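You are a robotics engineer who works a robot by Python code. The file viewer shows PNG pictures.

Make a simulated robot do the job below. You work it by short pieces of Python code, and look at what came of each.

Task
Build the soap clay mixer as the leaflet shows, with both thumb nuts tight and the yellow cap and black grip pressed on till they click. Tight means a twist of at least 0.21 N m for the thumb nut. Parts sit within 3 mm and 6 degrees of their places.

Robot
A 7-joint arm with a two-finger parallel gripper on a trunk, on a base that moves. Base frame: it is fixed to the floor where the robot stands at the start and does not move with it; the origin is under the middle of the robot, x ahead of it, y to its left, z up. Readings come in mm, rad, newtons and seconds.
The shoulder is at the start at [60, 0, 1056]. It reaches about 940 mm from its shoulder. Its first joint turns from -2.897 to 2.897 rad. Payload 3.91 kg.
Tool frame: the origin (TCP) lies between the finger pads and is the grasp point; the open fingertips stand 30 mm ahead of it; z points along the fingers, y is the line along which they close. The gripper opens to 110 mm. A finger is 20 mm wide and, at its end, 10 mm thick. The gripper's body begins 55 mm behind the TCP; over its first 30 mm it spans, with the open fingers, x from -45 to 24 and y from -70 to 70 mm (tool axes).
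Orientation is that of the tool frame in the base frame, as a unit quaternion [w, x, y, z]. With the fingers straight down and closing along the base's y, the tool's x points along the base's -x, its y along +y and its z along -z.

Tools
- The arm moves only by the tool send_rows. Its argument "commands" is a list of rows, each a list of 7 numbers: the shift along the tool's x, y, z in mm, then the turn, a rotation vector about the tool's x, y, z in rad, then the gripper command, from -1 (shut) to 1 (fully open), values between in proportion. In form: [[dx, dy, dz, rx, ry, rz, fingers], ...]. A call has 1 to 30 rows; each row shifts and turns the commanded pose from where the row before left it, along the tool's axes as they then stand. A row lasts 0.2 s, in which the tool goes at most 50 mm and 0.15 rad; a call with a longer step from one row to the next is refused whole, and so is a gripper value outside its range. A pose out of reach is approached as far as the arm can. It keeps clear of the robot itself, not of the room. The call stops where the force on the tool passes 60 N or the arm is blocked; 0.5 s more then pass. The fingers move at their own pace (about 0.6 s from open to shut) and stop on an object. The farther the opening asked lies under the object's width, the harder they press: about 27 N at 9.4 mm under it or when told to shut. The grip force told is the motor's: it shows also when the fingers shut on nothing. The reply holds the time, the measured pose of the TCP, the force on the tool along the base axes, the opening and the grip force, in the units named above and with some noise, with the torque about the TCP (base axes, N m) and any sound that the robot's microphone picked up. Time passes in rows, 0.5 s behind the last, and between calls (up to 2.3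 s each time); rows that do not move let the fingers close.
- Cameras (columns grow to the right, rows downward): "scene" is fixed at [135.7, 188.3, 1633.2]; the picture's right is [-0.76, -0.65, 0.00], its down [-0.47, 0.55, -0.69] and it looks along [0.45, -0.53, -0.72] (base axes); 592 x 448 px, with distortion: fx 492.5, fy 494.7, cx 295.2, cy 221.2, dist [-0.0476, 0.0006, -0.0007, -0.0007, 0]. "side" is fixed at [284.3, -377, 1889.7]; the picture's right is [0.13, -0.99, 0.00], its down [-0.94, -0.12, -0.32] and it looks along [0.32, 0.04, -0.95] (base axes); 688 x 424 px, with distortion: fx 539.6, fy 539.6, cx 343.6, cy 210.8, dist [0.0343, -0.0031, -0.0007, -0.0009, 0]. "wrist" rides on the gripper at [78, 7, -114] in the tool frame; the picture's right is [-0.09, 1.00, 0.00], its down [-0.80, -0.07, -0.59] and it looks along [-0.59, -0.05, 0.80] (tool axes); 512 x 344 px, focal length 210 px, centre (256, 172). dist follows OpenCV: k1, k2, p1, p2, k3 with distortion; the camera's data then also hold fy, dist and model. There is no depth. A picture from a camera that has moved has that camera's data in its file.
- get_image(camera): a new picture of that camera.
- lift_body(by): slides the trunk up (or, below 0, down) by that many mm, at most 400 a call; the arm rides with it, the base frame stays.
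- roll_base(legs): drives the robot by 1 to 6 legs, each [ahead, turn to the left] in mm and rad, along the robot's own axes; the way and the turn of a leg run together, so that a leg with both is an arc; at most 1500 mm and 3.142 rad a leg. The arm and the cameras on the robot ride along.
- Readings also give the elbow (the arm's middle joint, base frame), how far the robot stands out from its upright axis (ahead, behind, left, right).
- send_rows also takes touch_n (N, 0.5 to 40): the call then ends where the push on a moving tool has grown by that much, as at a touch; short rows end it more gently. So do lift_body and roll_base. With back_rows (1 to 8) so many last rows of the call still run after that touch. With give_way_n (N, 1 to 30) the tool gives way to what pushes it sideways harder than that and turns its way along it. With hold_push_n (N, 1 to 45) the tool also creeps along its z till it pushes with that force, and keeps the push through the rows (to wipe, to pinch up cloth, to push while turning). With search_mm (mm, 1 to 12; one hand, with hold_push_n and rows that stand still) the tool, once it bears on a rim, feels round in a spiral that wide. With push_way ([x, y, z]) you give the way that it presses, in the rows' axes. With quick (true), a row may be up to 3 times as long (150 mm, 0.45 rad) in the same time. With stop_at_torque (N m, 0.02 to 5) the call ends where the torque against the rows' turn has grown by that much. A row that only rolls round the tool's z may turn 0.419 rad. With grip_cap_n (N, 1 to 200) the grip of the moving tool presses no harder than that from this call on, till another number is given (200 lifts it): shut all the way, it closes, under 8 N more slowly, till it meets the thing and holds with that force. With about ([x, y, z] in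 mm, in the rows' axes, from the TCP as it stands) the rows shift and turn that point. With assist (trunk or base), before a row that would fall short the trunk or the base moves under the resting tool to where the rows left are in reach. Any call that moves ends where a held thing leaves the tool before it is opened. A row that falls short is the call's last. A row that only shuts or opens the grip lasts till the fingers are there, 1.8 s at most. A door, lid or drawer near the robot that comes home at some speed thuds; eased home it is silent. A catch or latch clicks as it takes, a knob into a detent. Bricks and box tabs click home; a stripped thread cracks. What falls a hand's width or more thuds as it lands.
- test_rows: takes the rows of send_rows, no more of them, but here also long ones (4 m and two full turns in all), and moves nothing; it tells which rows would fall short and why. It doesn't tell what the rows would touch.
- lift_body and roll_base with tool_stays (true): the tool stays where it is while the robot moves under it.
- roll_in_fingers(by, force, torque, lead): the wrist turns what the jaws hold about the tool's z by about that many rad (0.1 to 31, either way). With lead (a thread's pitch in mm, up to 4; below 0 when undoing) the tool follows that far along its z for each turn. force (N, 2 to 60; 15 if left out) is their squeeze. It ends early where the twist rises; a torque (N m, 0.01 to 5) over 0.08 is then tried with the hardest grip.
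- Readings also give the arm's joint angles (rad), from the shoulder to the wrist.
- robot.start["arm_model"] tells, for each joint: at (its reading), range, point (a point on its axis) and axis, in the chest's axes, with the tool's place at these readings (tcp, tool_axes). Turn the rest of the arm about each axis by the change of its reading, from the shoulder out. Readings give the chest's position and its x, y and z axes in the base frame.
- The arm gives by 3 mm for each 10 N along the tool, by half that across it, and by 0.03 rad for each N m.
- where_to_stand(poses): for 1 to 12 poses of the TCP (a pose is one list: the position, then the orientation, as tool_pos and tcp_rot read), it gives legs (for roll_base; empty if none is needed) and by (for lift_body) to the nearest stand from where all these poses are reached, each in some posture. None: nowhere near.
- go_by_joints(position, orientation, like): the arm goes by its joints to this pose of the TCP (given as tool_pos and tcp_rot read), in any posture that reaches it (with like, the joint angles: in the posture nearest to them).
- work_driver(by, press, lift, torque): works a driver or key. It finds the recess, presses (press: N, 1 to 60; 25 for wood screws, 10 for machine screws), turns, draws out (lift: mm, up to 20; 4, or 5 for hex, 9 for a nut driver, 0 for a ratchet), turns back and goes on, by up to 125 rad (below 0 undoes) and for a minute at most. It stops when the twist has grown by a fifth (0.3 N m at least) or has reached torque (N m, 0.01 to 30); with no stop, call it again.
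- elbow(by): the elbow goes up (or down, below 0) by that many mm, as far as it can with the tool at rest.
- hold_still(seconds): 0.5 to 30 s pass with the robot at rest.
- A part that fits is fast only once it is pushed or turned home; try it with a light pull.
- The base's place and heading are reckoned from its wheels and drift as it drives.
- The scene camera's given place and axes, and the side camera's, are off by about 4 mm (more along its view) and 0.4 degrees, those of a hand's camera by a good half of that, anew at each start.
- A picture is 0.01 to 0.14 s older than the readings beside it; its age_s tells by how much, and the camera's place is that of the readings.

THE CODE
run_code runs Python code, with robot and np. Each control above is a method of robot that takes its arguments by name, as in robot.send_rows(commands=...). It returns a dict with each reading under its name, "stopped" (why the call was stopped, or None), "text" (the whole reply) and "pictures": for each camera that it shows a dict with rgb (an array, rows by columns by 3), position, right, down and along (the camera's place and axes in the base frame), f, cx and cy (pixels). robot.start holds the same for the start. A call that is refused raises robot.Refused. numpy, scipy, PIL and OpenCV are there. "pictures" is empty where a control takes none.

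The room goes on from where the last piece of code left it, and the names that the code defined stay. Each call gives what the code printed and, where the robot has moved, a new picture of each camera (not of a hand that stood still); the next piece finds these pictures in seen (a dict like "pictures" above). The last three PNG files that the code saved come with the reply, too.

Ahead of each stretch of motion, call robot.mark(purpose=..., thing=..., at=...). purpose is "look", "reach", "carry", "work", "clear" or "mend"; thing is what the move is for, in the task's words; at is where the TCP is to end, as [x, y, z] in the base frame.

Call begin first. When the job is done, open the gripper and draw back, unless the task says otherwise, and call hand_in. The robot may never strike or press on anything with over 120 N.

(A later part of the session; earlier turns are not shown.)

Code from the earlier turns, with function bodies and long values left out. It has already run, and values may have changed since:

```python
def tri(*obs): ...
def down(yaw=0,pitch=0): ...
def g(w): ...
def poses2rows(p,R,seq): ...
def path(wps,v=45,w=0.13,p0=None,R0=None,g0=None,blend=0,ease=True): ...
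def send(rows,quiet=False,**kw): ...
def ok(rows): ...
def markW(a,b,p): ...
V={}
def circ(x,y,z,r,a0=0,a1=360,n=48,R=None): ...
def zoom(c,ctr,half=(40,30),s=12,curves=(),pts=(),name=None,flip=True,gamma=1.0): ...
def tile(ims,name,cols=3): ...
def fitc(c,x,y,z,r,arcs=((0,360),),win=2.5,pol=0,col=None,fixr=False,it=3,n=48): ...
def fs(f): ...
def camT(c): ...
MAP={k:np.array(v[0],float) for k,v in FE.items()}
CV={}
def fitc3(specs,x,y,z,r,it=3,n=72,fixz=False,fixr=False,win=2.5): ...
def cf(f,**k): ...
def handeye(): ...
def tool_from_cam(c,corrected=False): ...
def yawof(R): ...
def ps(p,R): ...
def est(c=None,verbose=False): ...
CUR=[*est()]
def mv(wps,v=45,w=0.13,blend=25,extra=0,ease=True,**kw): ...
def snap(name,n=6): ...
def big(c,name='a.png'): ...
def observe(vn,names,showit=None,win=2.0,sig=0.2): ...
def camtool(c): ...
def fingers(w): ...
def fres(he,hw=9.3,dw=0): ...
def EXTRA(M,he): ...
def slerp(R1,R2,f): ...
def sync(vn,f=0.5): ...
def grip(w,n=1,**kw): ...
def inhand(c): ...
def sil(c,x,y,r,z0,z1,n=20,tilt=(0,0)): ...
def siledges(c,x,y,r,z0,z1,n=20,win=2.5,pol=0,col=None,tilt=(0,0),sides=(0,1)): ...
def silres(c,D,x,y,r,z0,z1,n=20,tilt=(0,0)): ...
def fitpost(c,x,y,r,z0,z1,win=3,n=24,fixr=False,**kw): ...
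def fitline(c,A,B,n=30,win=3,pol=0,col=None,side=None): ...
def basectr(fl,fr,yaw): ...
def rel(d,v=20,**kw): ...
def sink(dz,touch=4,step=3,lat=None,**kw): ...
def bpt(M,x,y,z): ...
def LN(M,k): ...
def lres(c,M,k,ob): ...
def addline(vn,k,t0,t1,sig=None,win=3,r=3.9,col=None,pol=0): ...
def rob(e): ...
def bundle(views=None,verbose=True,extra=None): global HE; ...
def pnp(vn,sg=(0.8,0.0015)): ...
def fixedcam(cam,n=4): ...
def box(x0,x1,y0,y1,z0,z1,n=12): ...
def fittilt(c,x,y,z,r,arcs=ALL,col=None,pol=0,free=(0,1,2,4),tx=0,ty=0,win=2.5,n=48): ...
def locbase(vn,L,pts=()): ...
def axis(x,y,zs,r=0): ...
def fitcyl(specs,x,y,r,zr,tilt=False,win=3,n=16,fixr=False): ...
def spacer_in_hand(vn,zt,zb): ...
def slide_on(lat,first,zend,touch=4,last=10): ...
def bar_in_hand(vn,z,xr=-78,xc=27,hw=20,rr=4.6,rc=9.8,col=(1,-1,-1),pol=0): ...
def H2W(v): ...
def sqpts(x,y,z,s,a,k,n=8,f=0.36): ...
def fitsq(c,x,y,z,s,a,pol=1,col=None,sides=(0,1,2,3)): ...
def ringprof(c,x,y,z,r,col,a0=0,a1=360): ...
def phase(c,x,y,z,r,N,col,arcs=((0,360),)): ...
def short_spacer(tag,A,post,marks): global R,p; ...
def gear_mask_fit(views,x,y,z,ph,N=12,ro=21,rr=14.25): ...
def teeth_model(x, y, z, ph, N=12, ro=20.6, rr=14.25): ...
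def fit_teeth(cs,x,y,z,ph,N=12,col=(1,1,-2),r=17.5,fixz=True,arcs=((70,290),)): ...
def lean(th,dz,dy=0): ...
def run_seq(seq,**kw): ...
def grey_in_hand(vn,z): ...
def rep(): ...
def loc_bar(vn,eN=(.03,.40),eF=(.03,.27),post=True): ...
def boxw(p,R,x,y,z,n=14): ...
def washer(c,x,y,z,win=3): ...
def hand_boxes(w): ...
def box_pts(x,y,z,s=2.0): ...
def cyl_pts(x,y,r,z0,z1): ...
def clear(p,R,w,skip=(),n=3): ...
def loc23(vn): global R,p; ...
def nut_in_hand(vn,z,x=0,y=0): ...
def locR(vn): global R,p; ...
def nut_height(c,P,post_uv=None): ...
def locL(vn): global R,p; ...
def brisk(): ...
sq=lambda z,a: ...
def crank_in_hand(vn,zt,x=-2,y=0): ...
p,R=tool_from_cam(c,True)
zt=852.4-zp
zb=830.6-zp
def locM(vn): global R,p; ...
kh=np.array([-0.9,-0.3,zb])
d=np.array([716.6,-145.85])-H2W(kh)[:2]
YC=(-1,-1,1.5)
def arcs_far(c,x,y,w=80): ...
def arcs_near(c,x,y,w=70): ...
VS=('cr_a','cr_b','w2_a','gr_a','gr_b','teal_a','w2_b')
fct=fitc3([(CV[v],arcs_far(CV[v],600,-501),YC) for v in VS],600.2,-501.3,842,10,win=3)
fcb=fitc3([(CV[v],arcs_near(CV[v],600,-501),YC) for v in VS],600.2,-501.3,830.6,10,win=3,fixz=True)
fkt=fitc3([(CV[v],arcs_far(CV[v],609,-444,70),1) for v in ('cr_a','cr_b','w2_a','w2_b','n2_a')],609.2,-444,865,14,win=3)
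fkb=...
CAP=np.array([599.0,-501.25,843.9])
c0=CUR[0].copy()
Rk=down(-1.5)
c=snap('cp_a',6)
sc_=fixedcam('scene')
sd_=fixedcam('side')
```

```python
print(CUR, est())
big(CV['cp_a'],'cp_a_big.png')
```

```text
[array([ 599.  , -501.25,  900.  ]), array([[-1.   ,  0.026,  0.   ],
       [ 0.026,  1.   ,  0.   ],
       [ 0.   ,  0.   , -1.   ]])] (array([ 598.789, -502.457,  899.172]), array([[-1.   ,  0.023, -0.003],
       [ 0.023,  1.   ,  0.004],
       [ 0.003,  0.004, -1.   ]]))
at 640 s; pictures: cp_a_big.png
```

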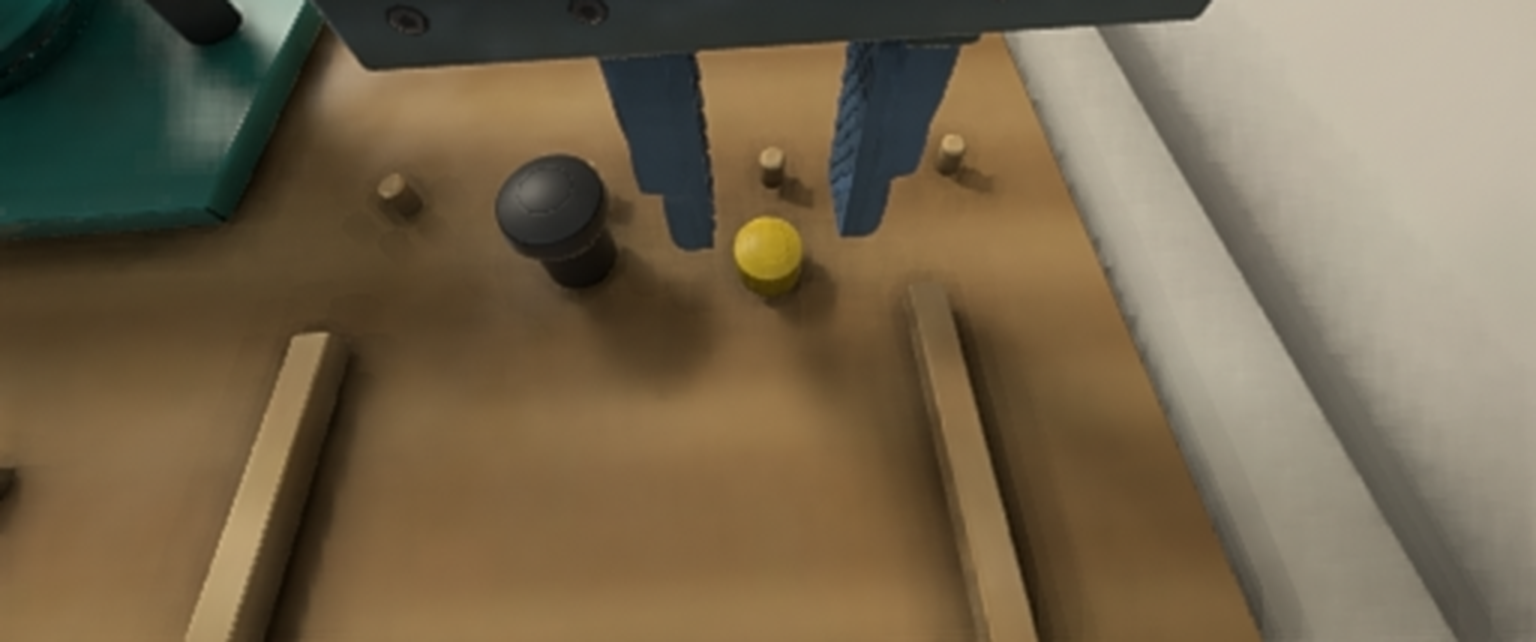

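```python
c=CV['cp_a']; p,R=tool_from_cam(c,True); print(ps(p,R))
for z in (842.5,843.9):
    f=fitc(c,599,-501.25,z,10,arcs=arcs_far(c,599,-501.25),col=YC); print(z,'far',fs(f))
f=fitc(c,599,-501.25,843.9,10,col=YC); print('all',fs(f))
fb=fitc(c,599,-501.25,830.6,10,arcs=arcs_near(c,599,-501.25),col=YC); print('bottom near',fs(fb))
ft=fitc(c,599,-501.25,843.9,10,arcs=arcs_far(c,599,-501.25),col=YC,fixr=True); print('far fix',fs(ft))
fb=fitc(c,599,-501.25,830.6,10,arcs=arcs_near(c,599,-501.25),col=YC,fixr=True); print('bottom near fix',fs(fb))
zoom(c,[599,-501.25,838],(30,25),16,curves=[circ(ft['x'],ft['y'],843.9,10),circ(ft['x'],ft['y'],830.6,10)],name='z1.png')
zoom(c,[608.8,-443.7,850],(35,35),12,curves=[circ(608.8,-443.7,864,14),circ(608.8,-443.7,858,14),circ(608.8,-443.7,830.6,10.3)],name='z2.png')
print(list(MAP.keys()))
```

```text
[ 598.86 -502.58  899.62] tilt [-2.   4.7] yaw -1.40
842.5 far x 601.45 y -501.63 z 842.5 r 10.05 rms 0.06 n 21
843.9 far x 600.80 y -501.54 z 843.9 r 9.96 rms 0.06 n 21
all x 600.68 y -501.58 z 843.9 r 10.04 rms 0.13 n 48
bottom near x 599.36 y -502.99 z 830.6 r 7.94 rms 0.10 n 13
far fix x 600.76 y -501.54 z 843.9 r 10.00 rms 0.12 n 21
bottom near fix x 601.52 y -502.53 z 830.6 r 10.00 rms 0.22 n 12
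['tealL', 'tealP', 'tealC', 'tealR', 'greyL', 'greyP', 'greyC', 'greyR', 'red', 'wash1', 'wash2', 'nut1', 'nut2', 'sp_s1', 'sp_s2', 'sp_l1', 'sp_l2', 'gear', 'bush', 'lid', 'floor', 'ring', 'postL', 'postR', 'floor2', 'base', 'basep', 'tP2', 'sock', 'hub']
at 640 s; pictures: z1.png, z2.png
```

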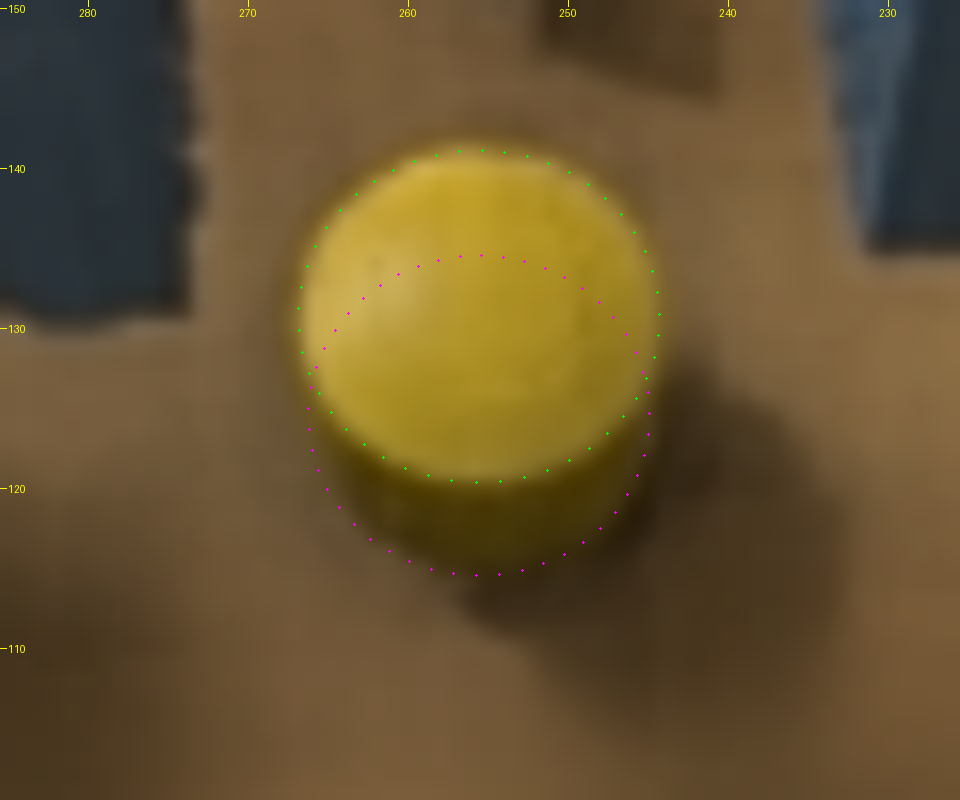

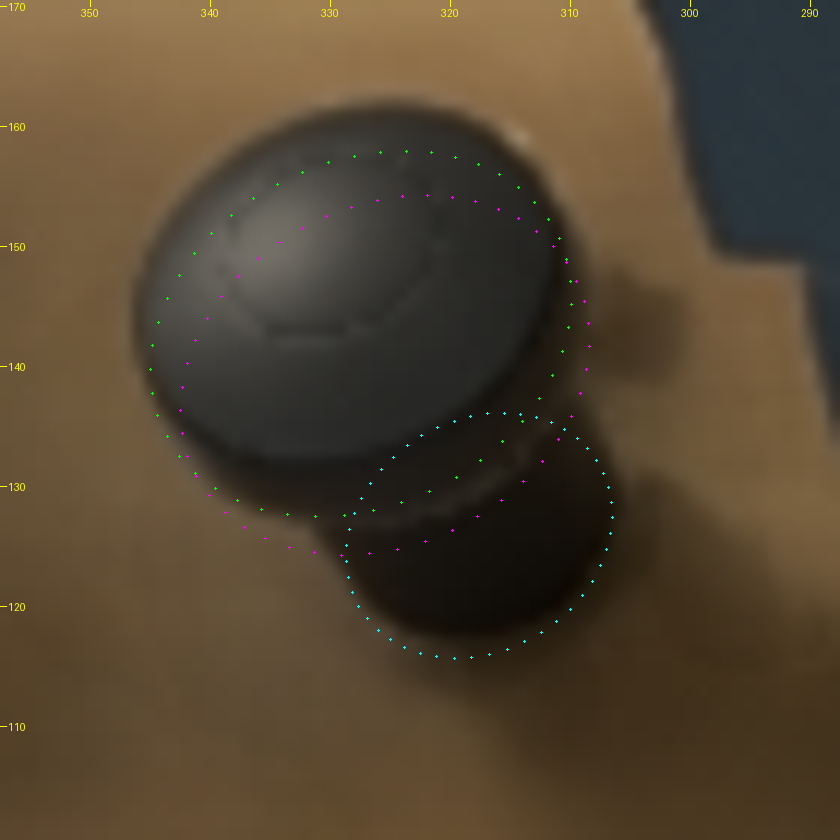

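```python
c=CV['cp_a']
for z in (864,866,867.2):
    f=fitc(c,610.5,-443.7,z,14,arcs=arcs_far(c,610.5,-443.7),win=4); print(z,'far',fs(f))
    f=fitc(c,610.5,-443.7,z,14,win=3); print(z,'all',fs(f))
fb=fitc(c,610.5,-443.7,830.6,10,arcs=arcs_near(c,610.5,-443.7)); print('bottom near',fs(fb))
print(tri((sc_,209,173),(sd_,289,130.5)), tri((sc_,192.5,160.5),(sd_,299,103.7)))
zoom(sc_,[200,170],(30,25),16,name='z1.png',flip=False,curves=[circ(716.7,-145.5,1048.1,3.2),circ(772.6,-147,1048,3.5)])
zoom(sd_,[294,118],(30,30),14,name='z2.png',flip=False,curves=[circ(716.7,-145.5,1048.1,3.2),circ(772.6,-147,1048,3.5)])
```

```text
864 far x 612.72 y -442.27 z 864.0 r 14.43 rms 0.09 n 21
864 all x 613.13 y -442.13 z 864.0 r 14.15 rms 0.26 n 46
866 far x 611.54 y -442.89 z 866.0 r 14.20 rms 0.12 n 21
866 all x 611.89 y -442.78 z 866.0 r 13.95 rms 0.22 n 46
867.2 far x 610.80 y -443.31 z 867.2 r 14.09 rms 0.14 n 21
867.2 all x 611.14 y -443.18 z 867.2 r 13.84 rms 0.18 n 46
bottom near x 610.57 y -443.85 z 830.6 r 10.70 rms 0.15 n 18
(array([ 716.538, -144.572, 1050.135]), [0.2, 0.2]) (array([ 773.432, -146.386, 1044.517]), [0.6, 0.6])
at 640 s; pictures: z1.png, z2.png
```

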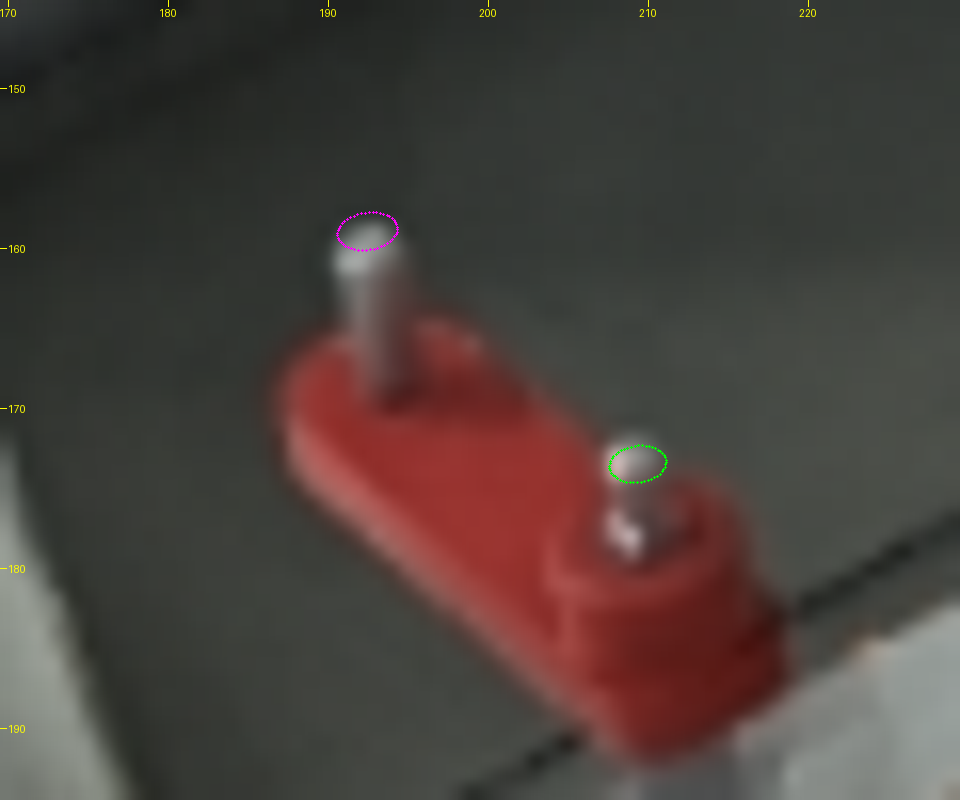

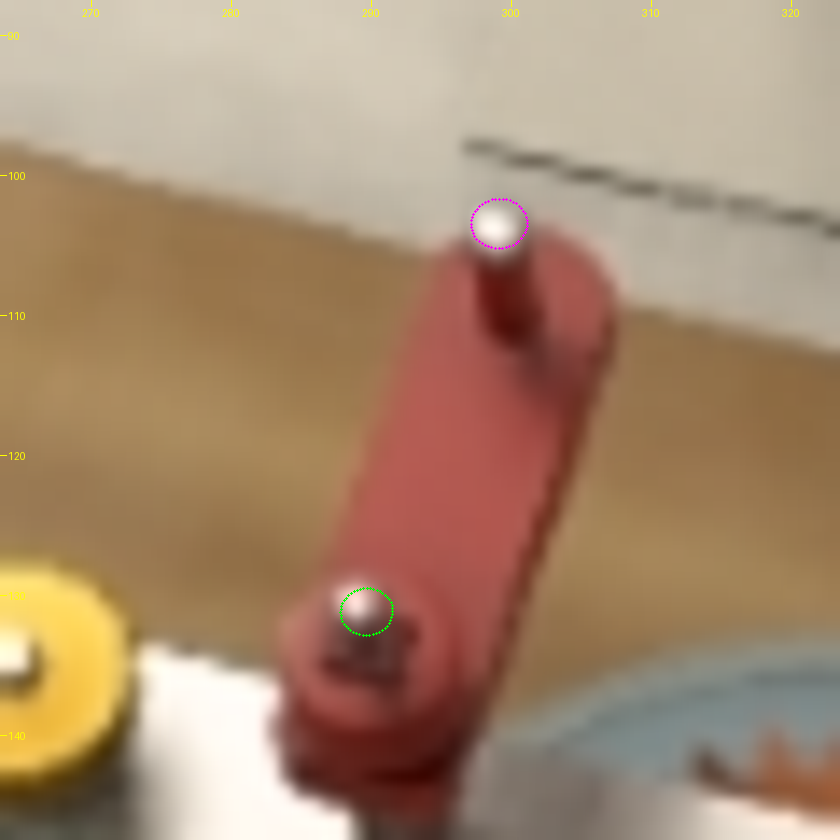

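```python
c=CV['cp_a']; p,R=tool_from_cam(c,True)
KN2=np.array([610.8,-443.5,867.2]); CAP2=np.array([600.7,-501.55,843.9])
CUR[0]=p.copy()
markW('reach','yellow cap',[600.7,-501.55,866.3])
r=mv([([600.7,-501.55,885],None,g(29)),([600.7,-501.55,866.3],None,g(28))],v=9,blend=6,extra=1,touch_n=4)
c=snap('cp_b'); ci=inhand(V['cp_b']); e=tool_from_cam(c,True); print(ps(*e))
zz=843.9-e[0][2]
f=fitc(ci,0,0,zz,10,col=YC); print(fs(f))
zoom(ci,[0,0,zz],(45,35),10,curves=[circ(f['x'],f['y'],zz,10)],name='z1.png')
```

```text
t 641.6 W [600.4, -501.3, 866.9] z [0.0, 0.0] yaw -1.33 F [-0.2, 0.3, -0.7] M [0.01, 0.01, -0.02] w 28.1 0.1 | stop: None | q [0.321, 0.454, -0.195, 1.826, 0.112, 0.874, -0.564] elb [357.0, -344.0, 1266.0]
   >> joints allow a turn about the tool's z of: [4.363, -3.491]
   cmd [ 600.7  -501.55  866.3 ] tilt [0. 0.] yaw -1.50 | est [ 601.22 -501.35  866.29] tilt [-0.7  0.5] yaw -1.34
[ 601.3  -501.52  865.76] tilt [-0.8 -0. ] yaw -1.39
x -1.93 y -0.11 z -21.9 r 9.93 rms 0.32 n 43
at 642 s; pictures: scene, wrist, side, z1.png
```

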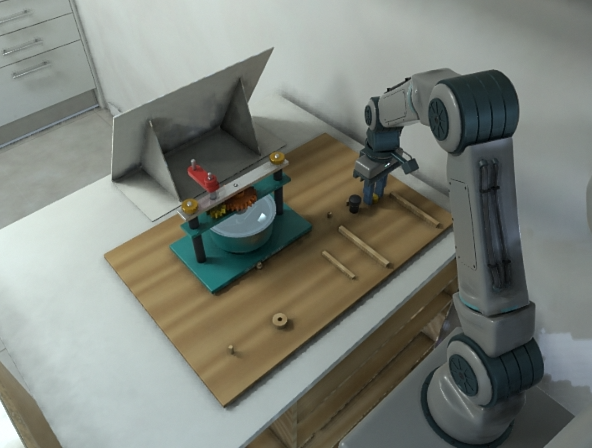

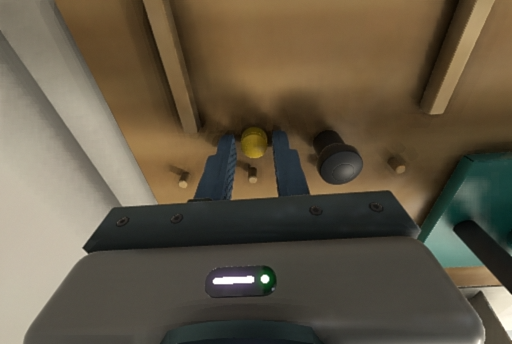

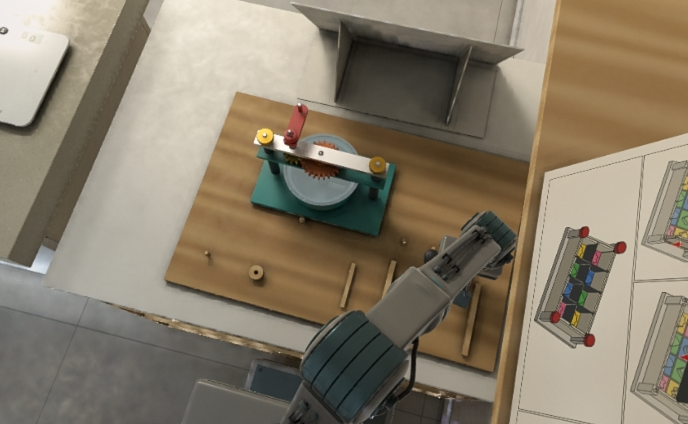

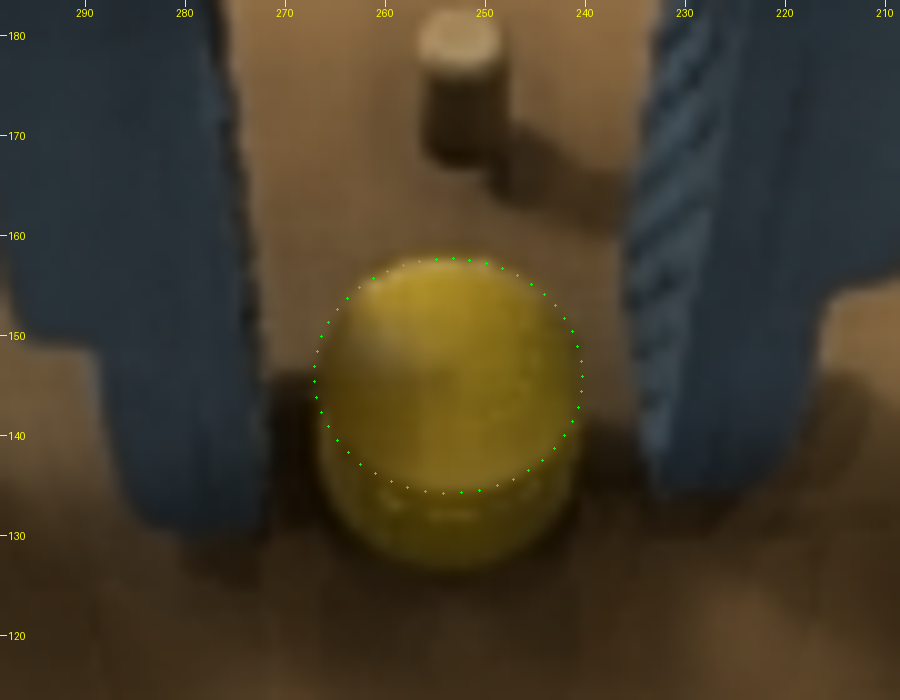

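```python
ci=inhand(V['cp_b'])
zb=830.6-866.3
fb=fitc(ci,-1.5,0,zb,9,arcs=arcs_near(ci,-1.5,0),col=YC); print(fs(fb))
for zz in (-23,-22,-21,-20): print(fs(fitc(ci,-1.9,0,zz,10,col=YC)), fs(fitc(ci,-1.9,0,zz,10,col=YC,arcs=arcs_far(ci,-1.5,0))))
zoom(ci,[0,0,-27],(22,22),20,name='z1.png',gamma=0.6)
zoom(CV['cp_a'],[600,-501.5,838],(22,22),20,name='z2.png',gamma=0.6)
print([k for k in V.keys()])
```

```text
x -0.97 y -0.30 z -35.7 r 10.34 rms 0.07 n 18
x -1.27 y -0.18 z -23.0 r 10.02 rms 0.34 n 43 x 0.38 y -0.40 z -23.0 r 8.55 rms 0.23 n 21
x -1.86 y -0.13 z -22.0 r 9.94 rms 0.29 n 43 x -0.63 y -0.19 z -22.0 r 8.89 rms 0.16 n 20
x -2.44 y -0.09 z -21.0 r 9.87 rms 0.27 n 43 x -1.18 y -0.13 z -21.0 r 8.81 rms 0.22 n 20
x -2.99 y -0.02 z -20.0 r 9.80 rms 0.28 n 43 x -1.76 y -0.02 z -20.0 r 8.73 rms 0.20 n 20
['w9', 'bowl_a', 'sc0', 'sd0', 'w8', 'bowl_b', 'bowl_c', 'bowl_d', 'bowl_e', 'bowl_f', 'red_a', 'red_b', 'red_c', 'red_d', 'red_e', 'red_f', 'red_g', 'pad_a', 'pad_b', 'pad_c', 'pad_d', 'pad_e', 'pad_f', 'pad_g', 'sl_a', 'sl_b', 'sl_c', 'sl_d', 'sl_e', 's2_b', 's2_c', 's2_d', 's2_e', 'lid_a', 'lid_b', 'lid_c', 'lid_d', 'teal_a', 'teal_b', 'teal_c', 'teal_d', 'teal_e', 'bu_a', 'bu_b', 'bu_c', 'bu_d', 'bu_e', 'bu_f', 'bu_g', 'ge_a', 'ge_b', 'ge_c', 'ge_d', 'ge_e', 'ge_f', 'ss_a', 'ss_b', 'ss_c', 'ss_d', 'ss_e', 's3_a', 's3_b', 's3_c', 's3_d', 's3_e', 'pi_a', 'pi_b', 'pi_c', 'pi_d', 'pi_e', 'pi_f', 'pi_g', 'pi_h', 'gr_a', 'gr_b', 'gr_c', 'gr_d0', 'gr_d', 'gr_e', 'gr_f', 'gr_g', 'gr_h', 'w2_a', 'w2_b0', 'w2_b', 'w2_c', 'w2_d', 'w2_e', 'w2_f', 'w2_g', 'w2_h', 'w2_i', 'w1_a', 'w1_b0', 'w1_b', 'w1_c', 'w1_d', 'w1_e', 'w1_f', 'w1_g', 'w1_h', 'n2_a', 'n2_b', 'n2_c', 'n2_d', 'n2_e', 'n2_f', 'n2_g', 'n2_h', 'n2_i', 'n2_j', 'n2_k', 'n2_l', 'n2_m', 'n2_n', 'n2_o', 'n2_p', 'n1_a', 'n1_b',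 'n1_c', 'n1_d', 'n1_e', 'n1_f', 'n1_g', 'n1_h', 'cr_a', 'cr_b', 'cr_c', 'cr_d', 'cr_e', 'cr_f', 'cp_a', 'cp_b']
at 642 s; pictures: z1.png, z2.png
```

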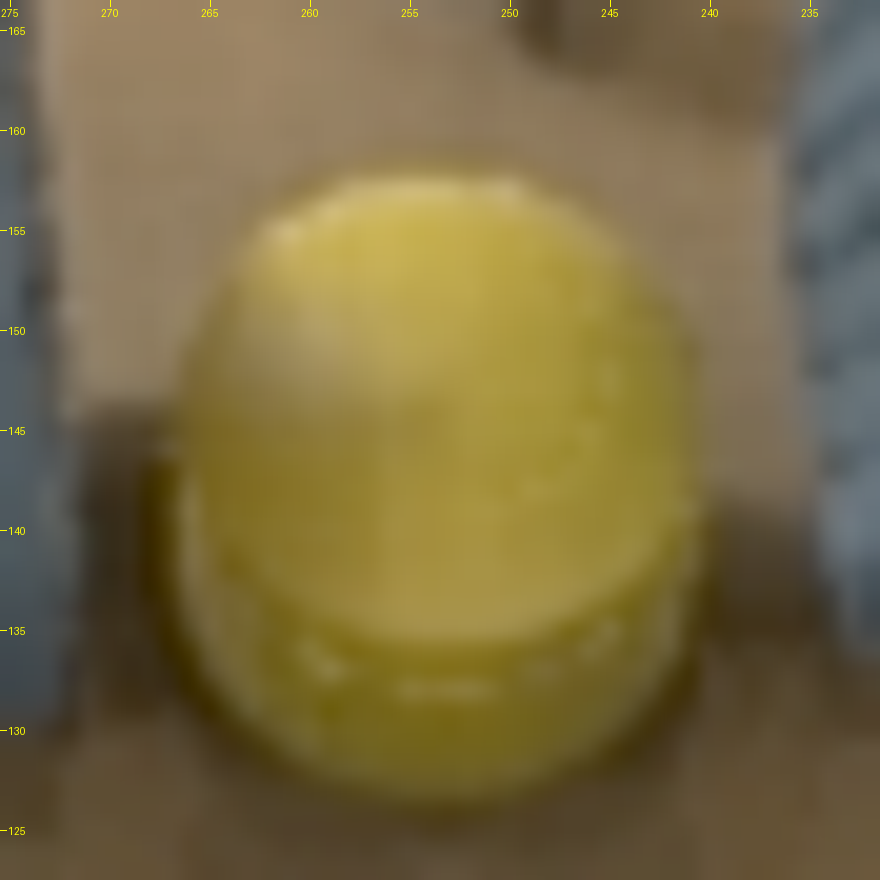

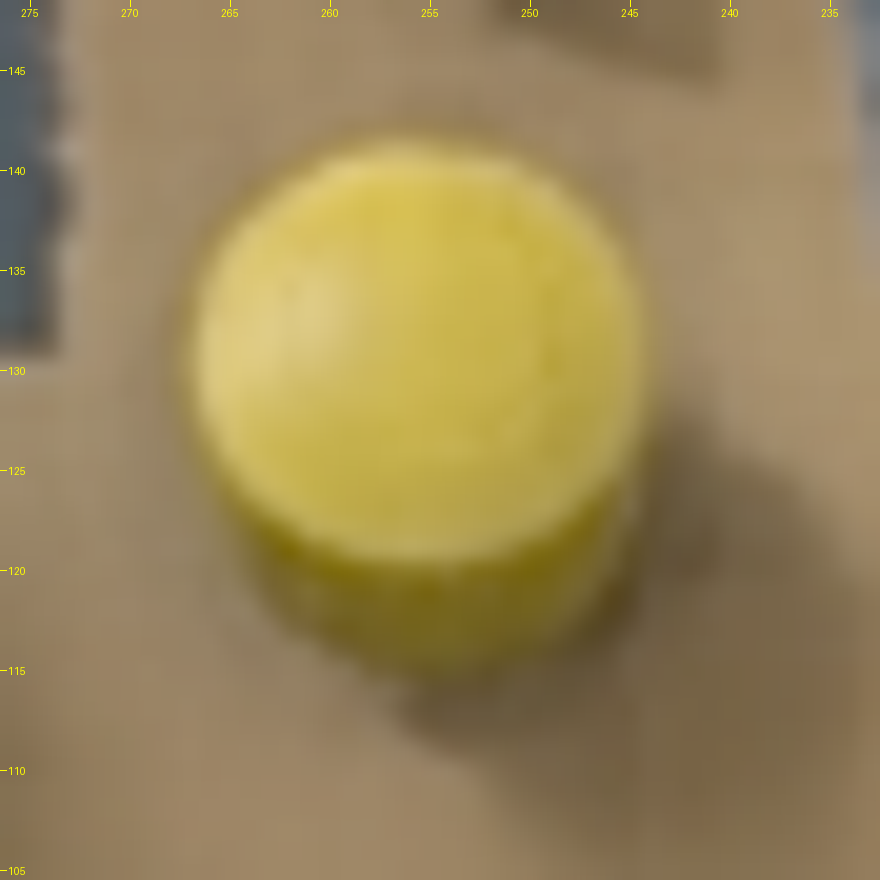

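```python
r=grip(0,1)
c=snap('cp_c'); ci=inhand(V['cp_c'])
f=fitc(ci,-1.5,0,-22.4,10,col=YC); print(fs(f))
wps=[([600.7,-501.55,895],None,-1),([612,-470,1000],None,-1),([665,-320,1105],None,-1),([712,-165,1122],None,-1),([718.0,-145.3,1117],None,-1)]
seq=path(wps,v=45,p0=CUR[0],R0=CUR[1],blend=25)
print(min((clear(s[0],s[1],20)[0],np.round(s[0]).tolist()) for s in seq[3:]))
print(ok(poses2rows(CUR[0],CUR[1],seq)))
```

```text
t 642.1 W [600.3, -501.1, 866.7] z [0.0, 0.0] yaw -1.33 F [0.8, 0.6, 0.4] M [-0.01, 0.01, 0.0] w 19.2 27.1 | stop: None | q [0.323, 0.452, -0.195, 1.826, 0.113, 0.874, -0.567] elb [357.0, -344.0, 1266.0]
   >> mean force: [-0.45, 0.07, 0.01] / joints allow a turn about the tool's z of: [4.363, -3.491]
x -1.13 y -0.30 z -22.4 r 10.08 rms 0.30 n 45
((37.2, 'shaft', 'fL'), [718.0, -145.0, 1117.0])
True
at 642 s; pictures: scene, wrist, side
```

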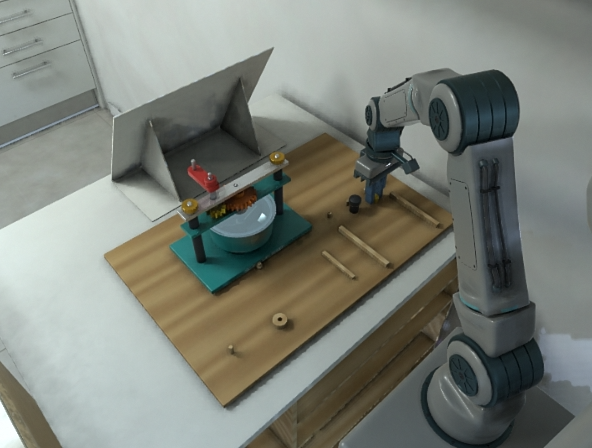

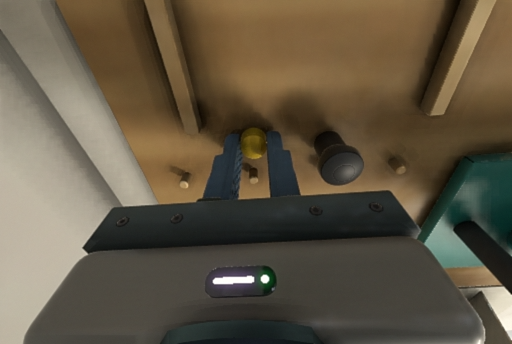

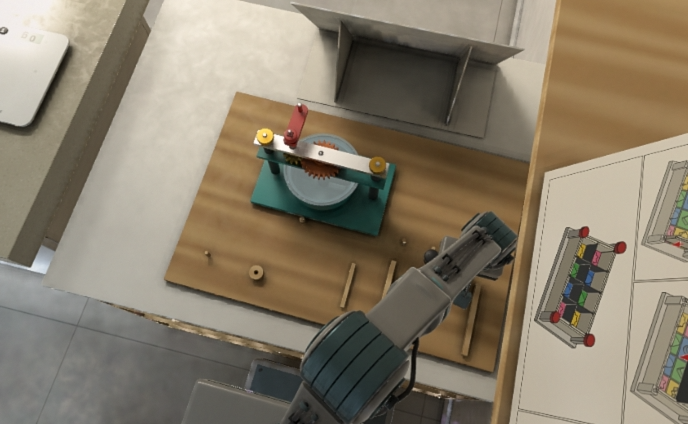

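```python
markW('carry','yellow cap',[718.0,-145.3,1073])
p0=CUR[0].copy()
seq=[(p0+[0,0,5],CUR[1],-1),(p0+[0,0,16],CUR[1],-1)]
seq+=path([([600.7,-501.55,905],None,-1),([612,-470,1000],None,-1),([665,-320,1105],None,-1),([712,-165,1122],None,-1),([718.0,-145.3,1117],None,-1)],v=45,p0=p0+[0,0,16],R0=CUR[1],blend=25)
seq+=[seq[-1]]
rows=poses2rows(CUR[0],CUR[1],seq); assert ok(rows)
r=send(rows); CUR[:]=seq[-1][:2]; print(ps(*est()))
c=snap('cp_d'); big(c,'b.png')
```

```text
t 645.6 W [719.1, -144.9, 1116.4] z [-0.002, -0.002] yaw -1.33 F [0.6, -0.3, -0.2] M [0.01, 0.02, -0.03] w 19.2 27.5 | stop: None | q [-0.248, 0.51, -0.01, 0.981, 0.003, 1.655, 0.246] elb [385.0, -220.0, 1252.0]
   >> joints allow a turn about the tool's z of: [2.967, -3.491]
[ 719.15 -144.7  1116.39] tilt [-3.3 -1.8] yaw -1.36
at 646 s; pictures: scene, wrist, side, b.png
```

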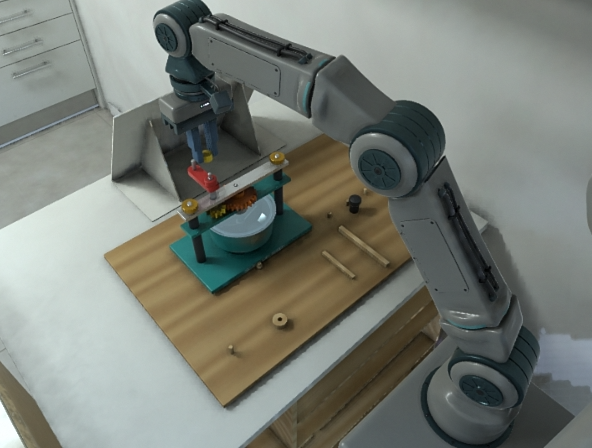

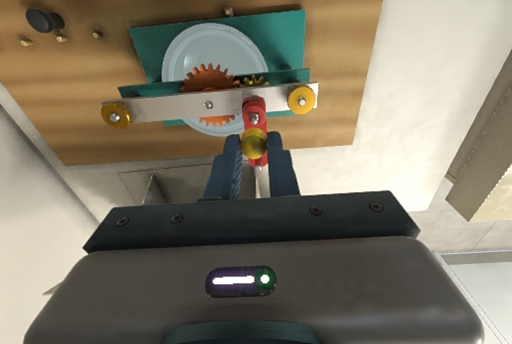

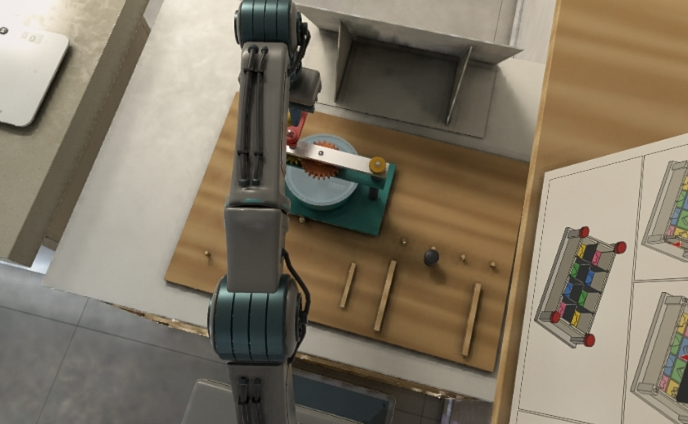

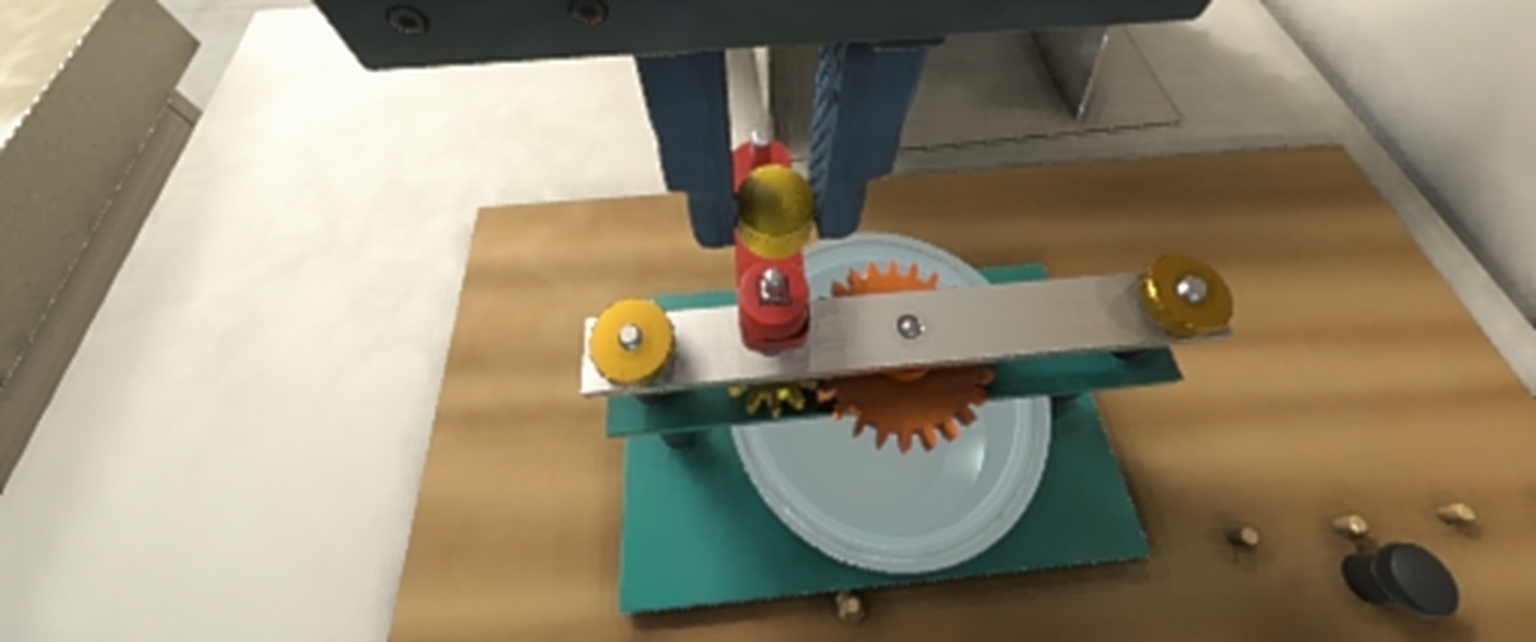

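```python
c=locM('cp_d'); ci=inhand(V['cp_d'])
f=fitc(ci,-1.2,0,-22.4,10,col=YC); print('cap top',fs(f))
fb=fitc(ci,-1.2,0,-35.7,10.3,arcs=arcs_near(ci,-1.2,0),col=(-0.3,-1.5,0.8)); print('cap bottom',fs(fb))
fh=fitc(c,716.7,-145.3,1037.1,12,pol=0); print('hub',fs(fh))
zoom(c,[716.7,-145,1055],(30,42),11,curves=[circ(716.7,-145.3,1048.1,3.2),circ(716.7,-145.3,1037.1,12),circ(773,-146.6,1046,3.5)],name='z1.png')
zoom(c,[716.7,-145,1040],(18,18),24,name='z2.png')
```

```text
cp_d dv [ 0.14 -0.06 -0.26] [ 0.  -0.2  0.3] {} {'eN': 0.11, 'eR': 0.13, 'eL': 0.22}
tool [ 718.8  -144.73 1116.49] tilt [-3.5 -0.5] yaw -1.35
centre x 715.19 y -198.92 z 988.8 r 4.77 rms 0.15 n 48
  nut x 717.75 y -94.13 z 1003.3 r 14.70 rms 0.19 n 16
  nut x 712.22 y -304.73 z 1003.3 r 14.70 rms 0.15 n 16
cap top x -0.86 y -0.08 z -22.4 r 10.02 rms 0.17 n 30
cap bottom x -0.03 y -0.74 z -35.7 r 10.97 rms 0.16 n 14
hub x 716.66 y -145.61 z 1037.1 r 11.20 rms 0.25 n 42
at 646 s; pictures: z1.png, z2.png
```

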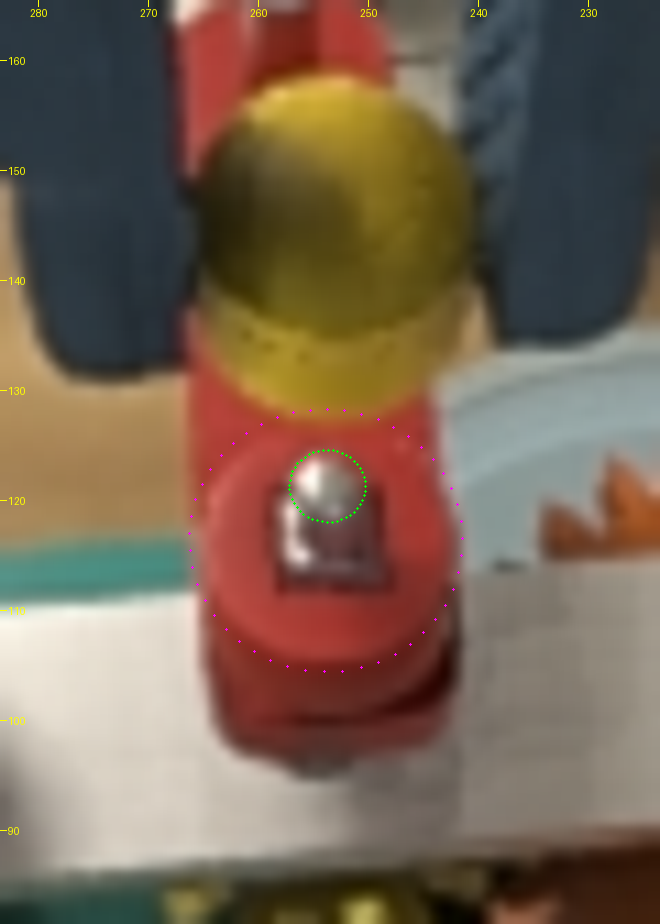

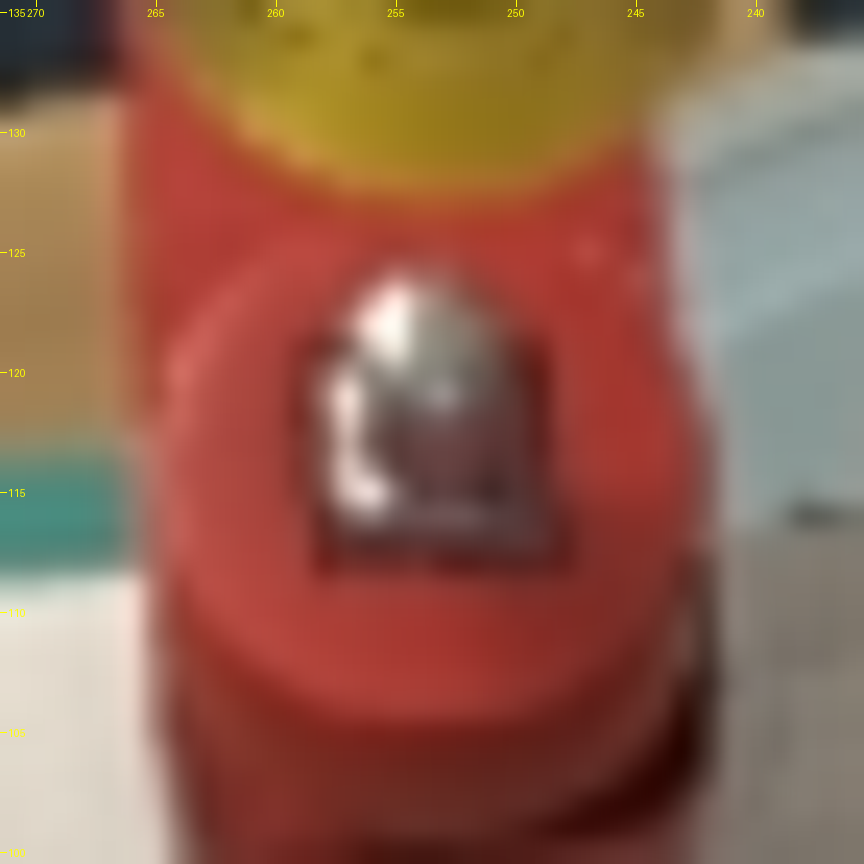

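```python
TIP=np.array([716.7,-145.3,1048.1]); CAPH=np.array([-0.9,-0.15,-35.7])
d=TIP+[0,0,3]-H2W(CAPH); print(d)
CUR[0]=p.copy()
r=rel(d,v=12,extra=1)
c=snap('cp_e'); c=locM('cp_e'); ci=inhand(V['cp_e'])
f=fitc(ci,-1.2,0,-22.4,10,col=YC); print('cap top',fs(f))
fh=fitc(c,716.7,-145.3,1037.1,11.2,pol=0,arcs=arcs_near(c,716.7,-145.3),fixr=True); print('hub',fs(fh))
print('cap bottom W',H2W(CAPH))
zoom(c,[716.7,-145,1050],(30,35),12,curves=[circ(716.7,-145.6,1037.1,11.2)],name='z1.png')
```

```text
[ -1.075  -0.43  -29.698]
t 646.8 W [716.5, -145.3, 1087.2] z [-0.002, -0.002] yaw -1.33 F [0.3, -0.5, 0.2] M [0.02, -0.0, -0.03] w 19.2 26.9 | stop: None | q [-0.248, 0.487, -0.01, 1.101, 0.003, 1.557, 0.246] elb [378.0, -222.0, 1260.0]
   >> joints allow a turn about the tool's z of: [2.967, -3.491]
   cmd [ 717.73 -145.16 1086.8 ] tilt [0. 0.] yaw -1.50 | est [ 716.95 -145.33 1087.05] tilt [-2.4 -1.5] yaw -1.37
cp_e dv [-0.31 -0.1   0.11] [-0.2  0.4  0.2] {} {'eN': 0.13, 'eR': 0.14, 'eL': 0.1}
tool [ 716.56 -145.47 1086.86] tilt [-2.3 -0.3] yaw -1.37
centre x 714.93 y -199.01 z 988.8 r 4.74 rms 0.14 n 48
  nut x 717.80 y -94.04 z 1003.3 r 14.70 rms 0.16 n 15
  nut x 712.14 y -304.00 z 1003.3 r 14.70 rms 0.65 n 16
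cap top x -0.88 y 0.02 z -22.4 r 10.13 rms 0.31 n 30
hub x 715.90 y -145.56 z 1037.1 r 11.20 rms 0.28 n 17
cap bottom W [ 715.575 -145.607 1051.165]
at 647 s; pictures: scene, wrist, side, z1.png
```

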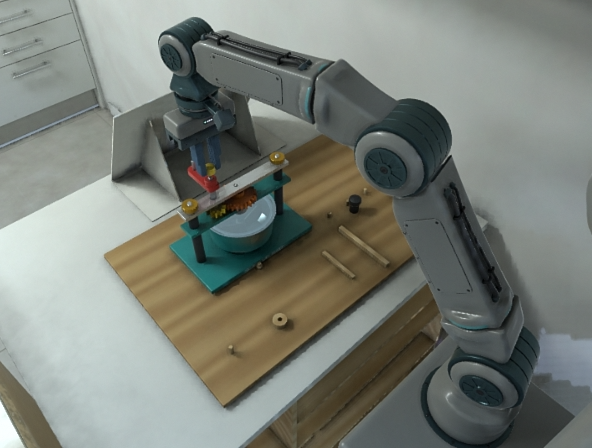

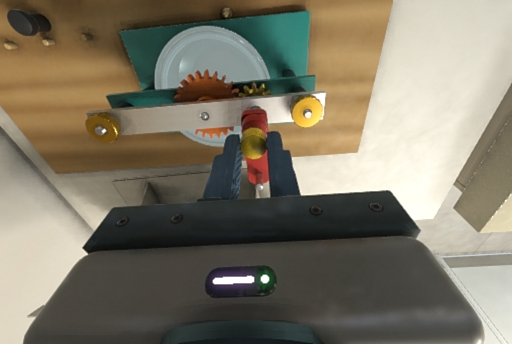

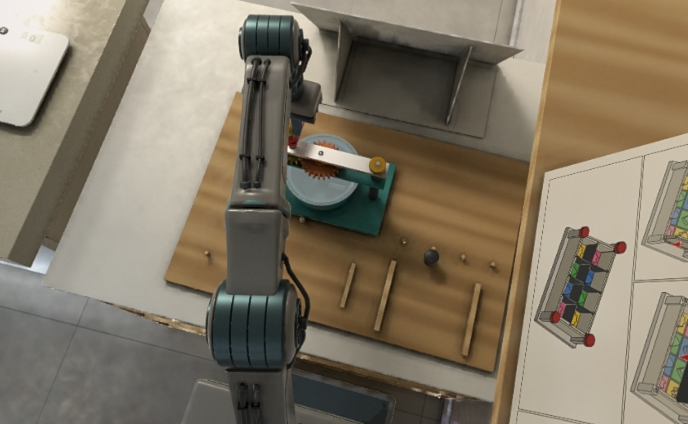

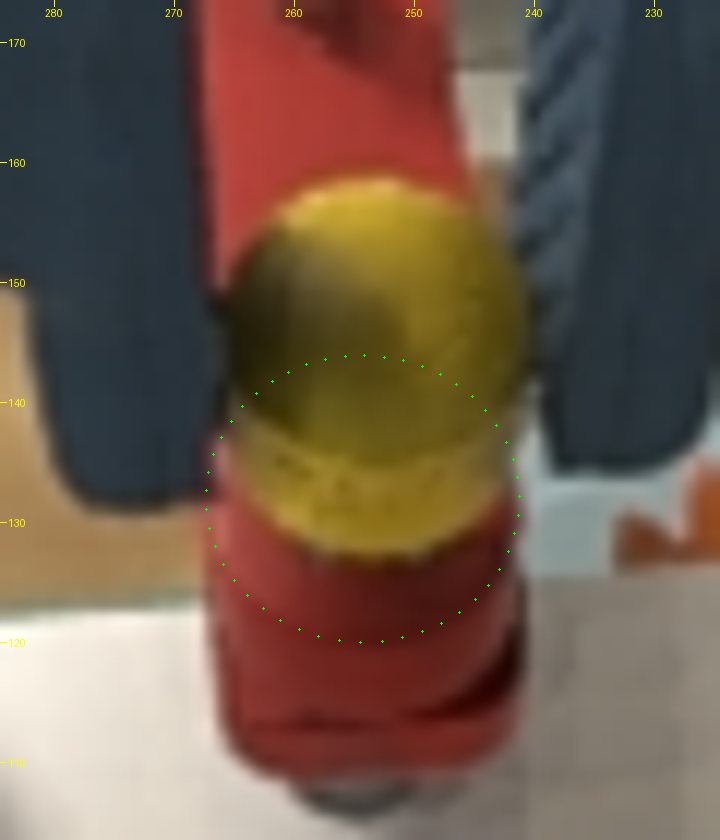

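```python
CUR[0]=p.copy()
r=sink(15,touch=7,step=2,lat=[0.9,0.25,-0.5])
c=snap('cp_f'); c=locM('cp_f'); ci=inhand(V['cp_f'])
f=fitc(ci,-1.2,0,-22.4,10,col=YC); print('cap top',fs(f))
print('cap bottom W',H2W(CAPH))
zoom(c,[716.7,-145,1045],(30,35),12,curves=[circ(716.7,-145.6,1037.1,11.2)],name='z1.png')
```

```text
t 649.4 W [719.6, -144.3, 1075.4] z [-0.002, -0.002] yaw -1.33 F [-0.5, 0.4, 0.9] M [-0.01, 0.0, -0.02] w 19.2 27.3 | stop: stopped in row 9: the force on the tool changed by as much as was asked; the commanded pose now lies on the row's line, as far along as the tool got | q [-0.248, 0.489, -0.009, 1.127, 0.003, 1.527, 0.246] elb [376.0, -223.0, 1261.0]
   >> joints allow a turn about the tool's z of: [2.967, -3.491] / stopped in row 9: the force on the tool changed by as much as was asked; the commanded pose now lies on the row's line, as far along as the tool got
   cmd [ 717.46 -145.22 1071.36] tilt [0. 0.] yaw -1.50 | est [ 718.62 -144.7  1075.64] tilt [-1.5 -2. ] yaw -1.33
cp_f dv [-0.31  0.59  0.13] [0.7 0.4 0. ] {} {'eN': 0.08, 'eR': 0.05, 'eL': 0.13}
tool [ 717.76 -144.63 1075.93] tilt [-1.7 -1.8] yaw -1.31
centre x 715.01 y -198.72 z 988.8 r 4.70 rms 0.15 n 48
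  nut x 717.85 y -93.79 z 1003.3 r 14.70 rms 0.16 n 15
  nut x 711.91 y -304.56 z 1003.3 r 14.70 rms 0.41 n 16
cap top x -0.92 y -0.05 z -22.4 r 10.08 rms 0.16 n 29
cap bottom W [ 716.796 -144.825 1040.235]
at 649 s; pictures: scene, wrist, side, z1.png
```

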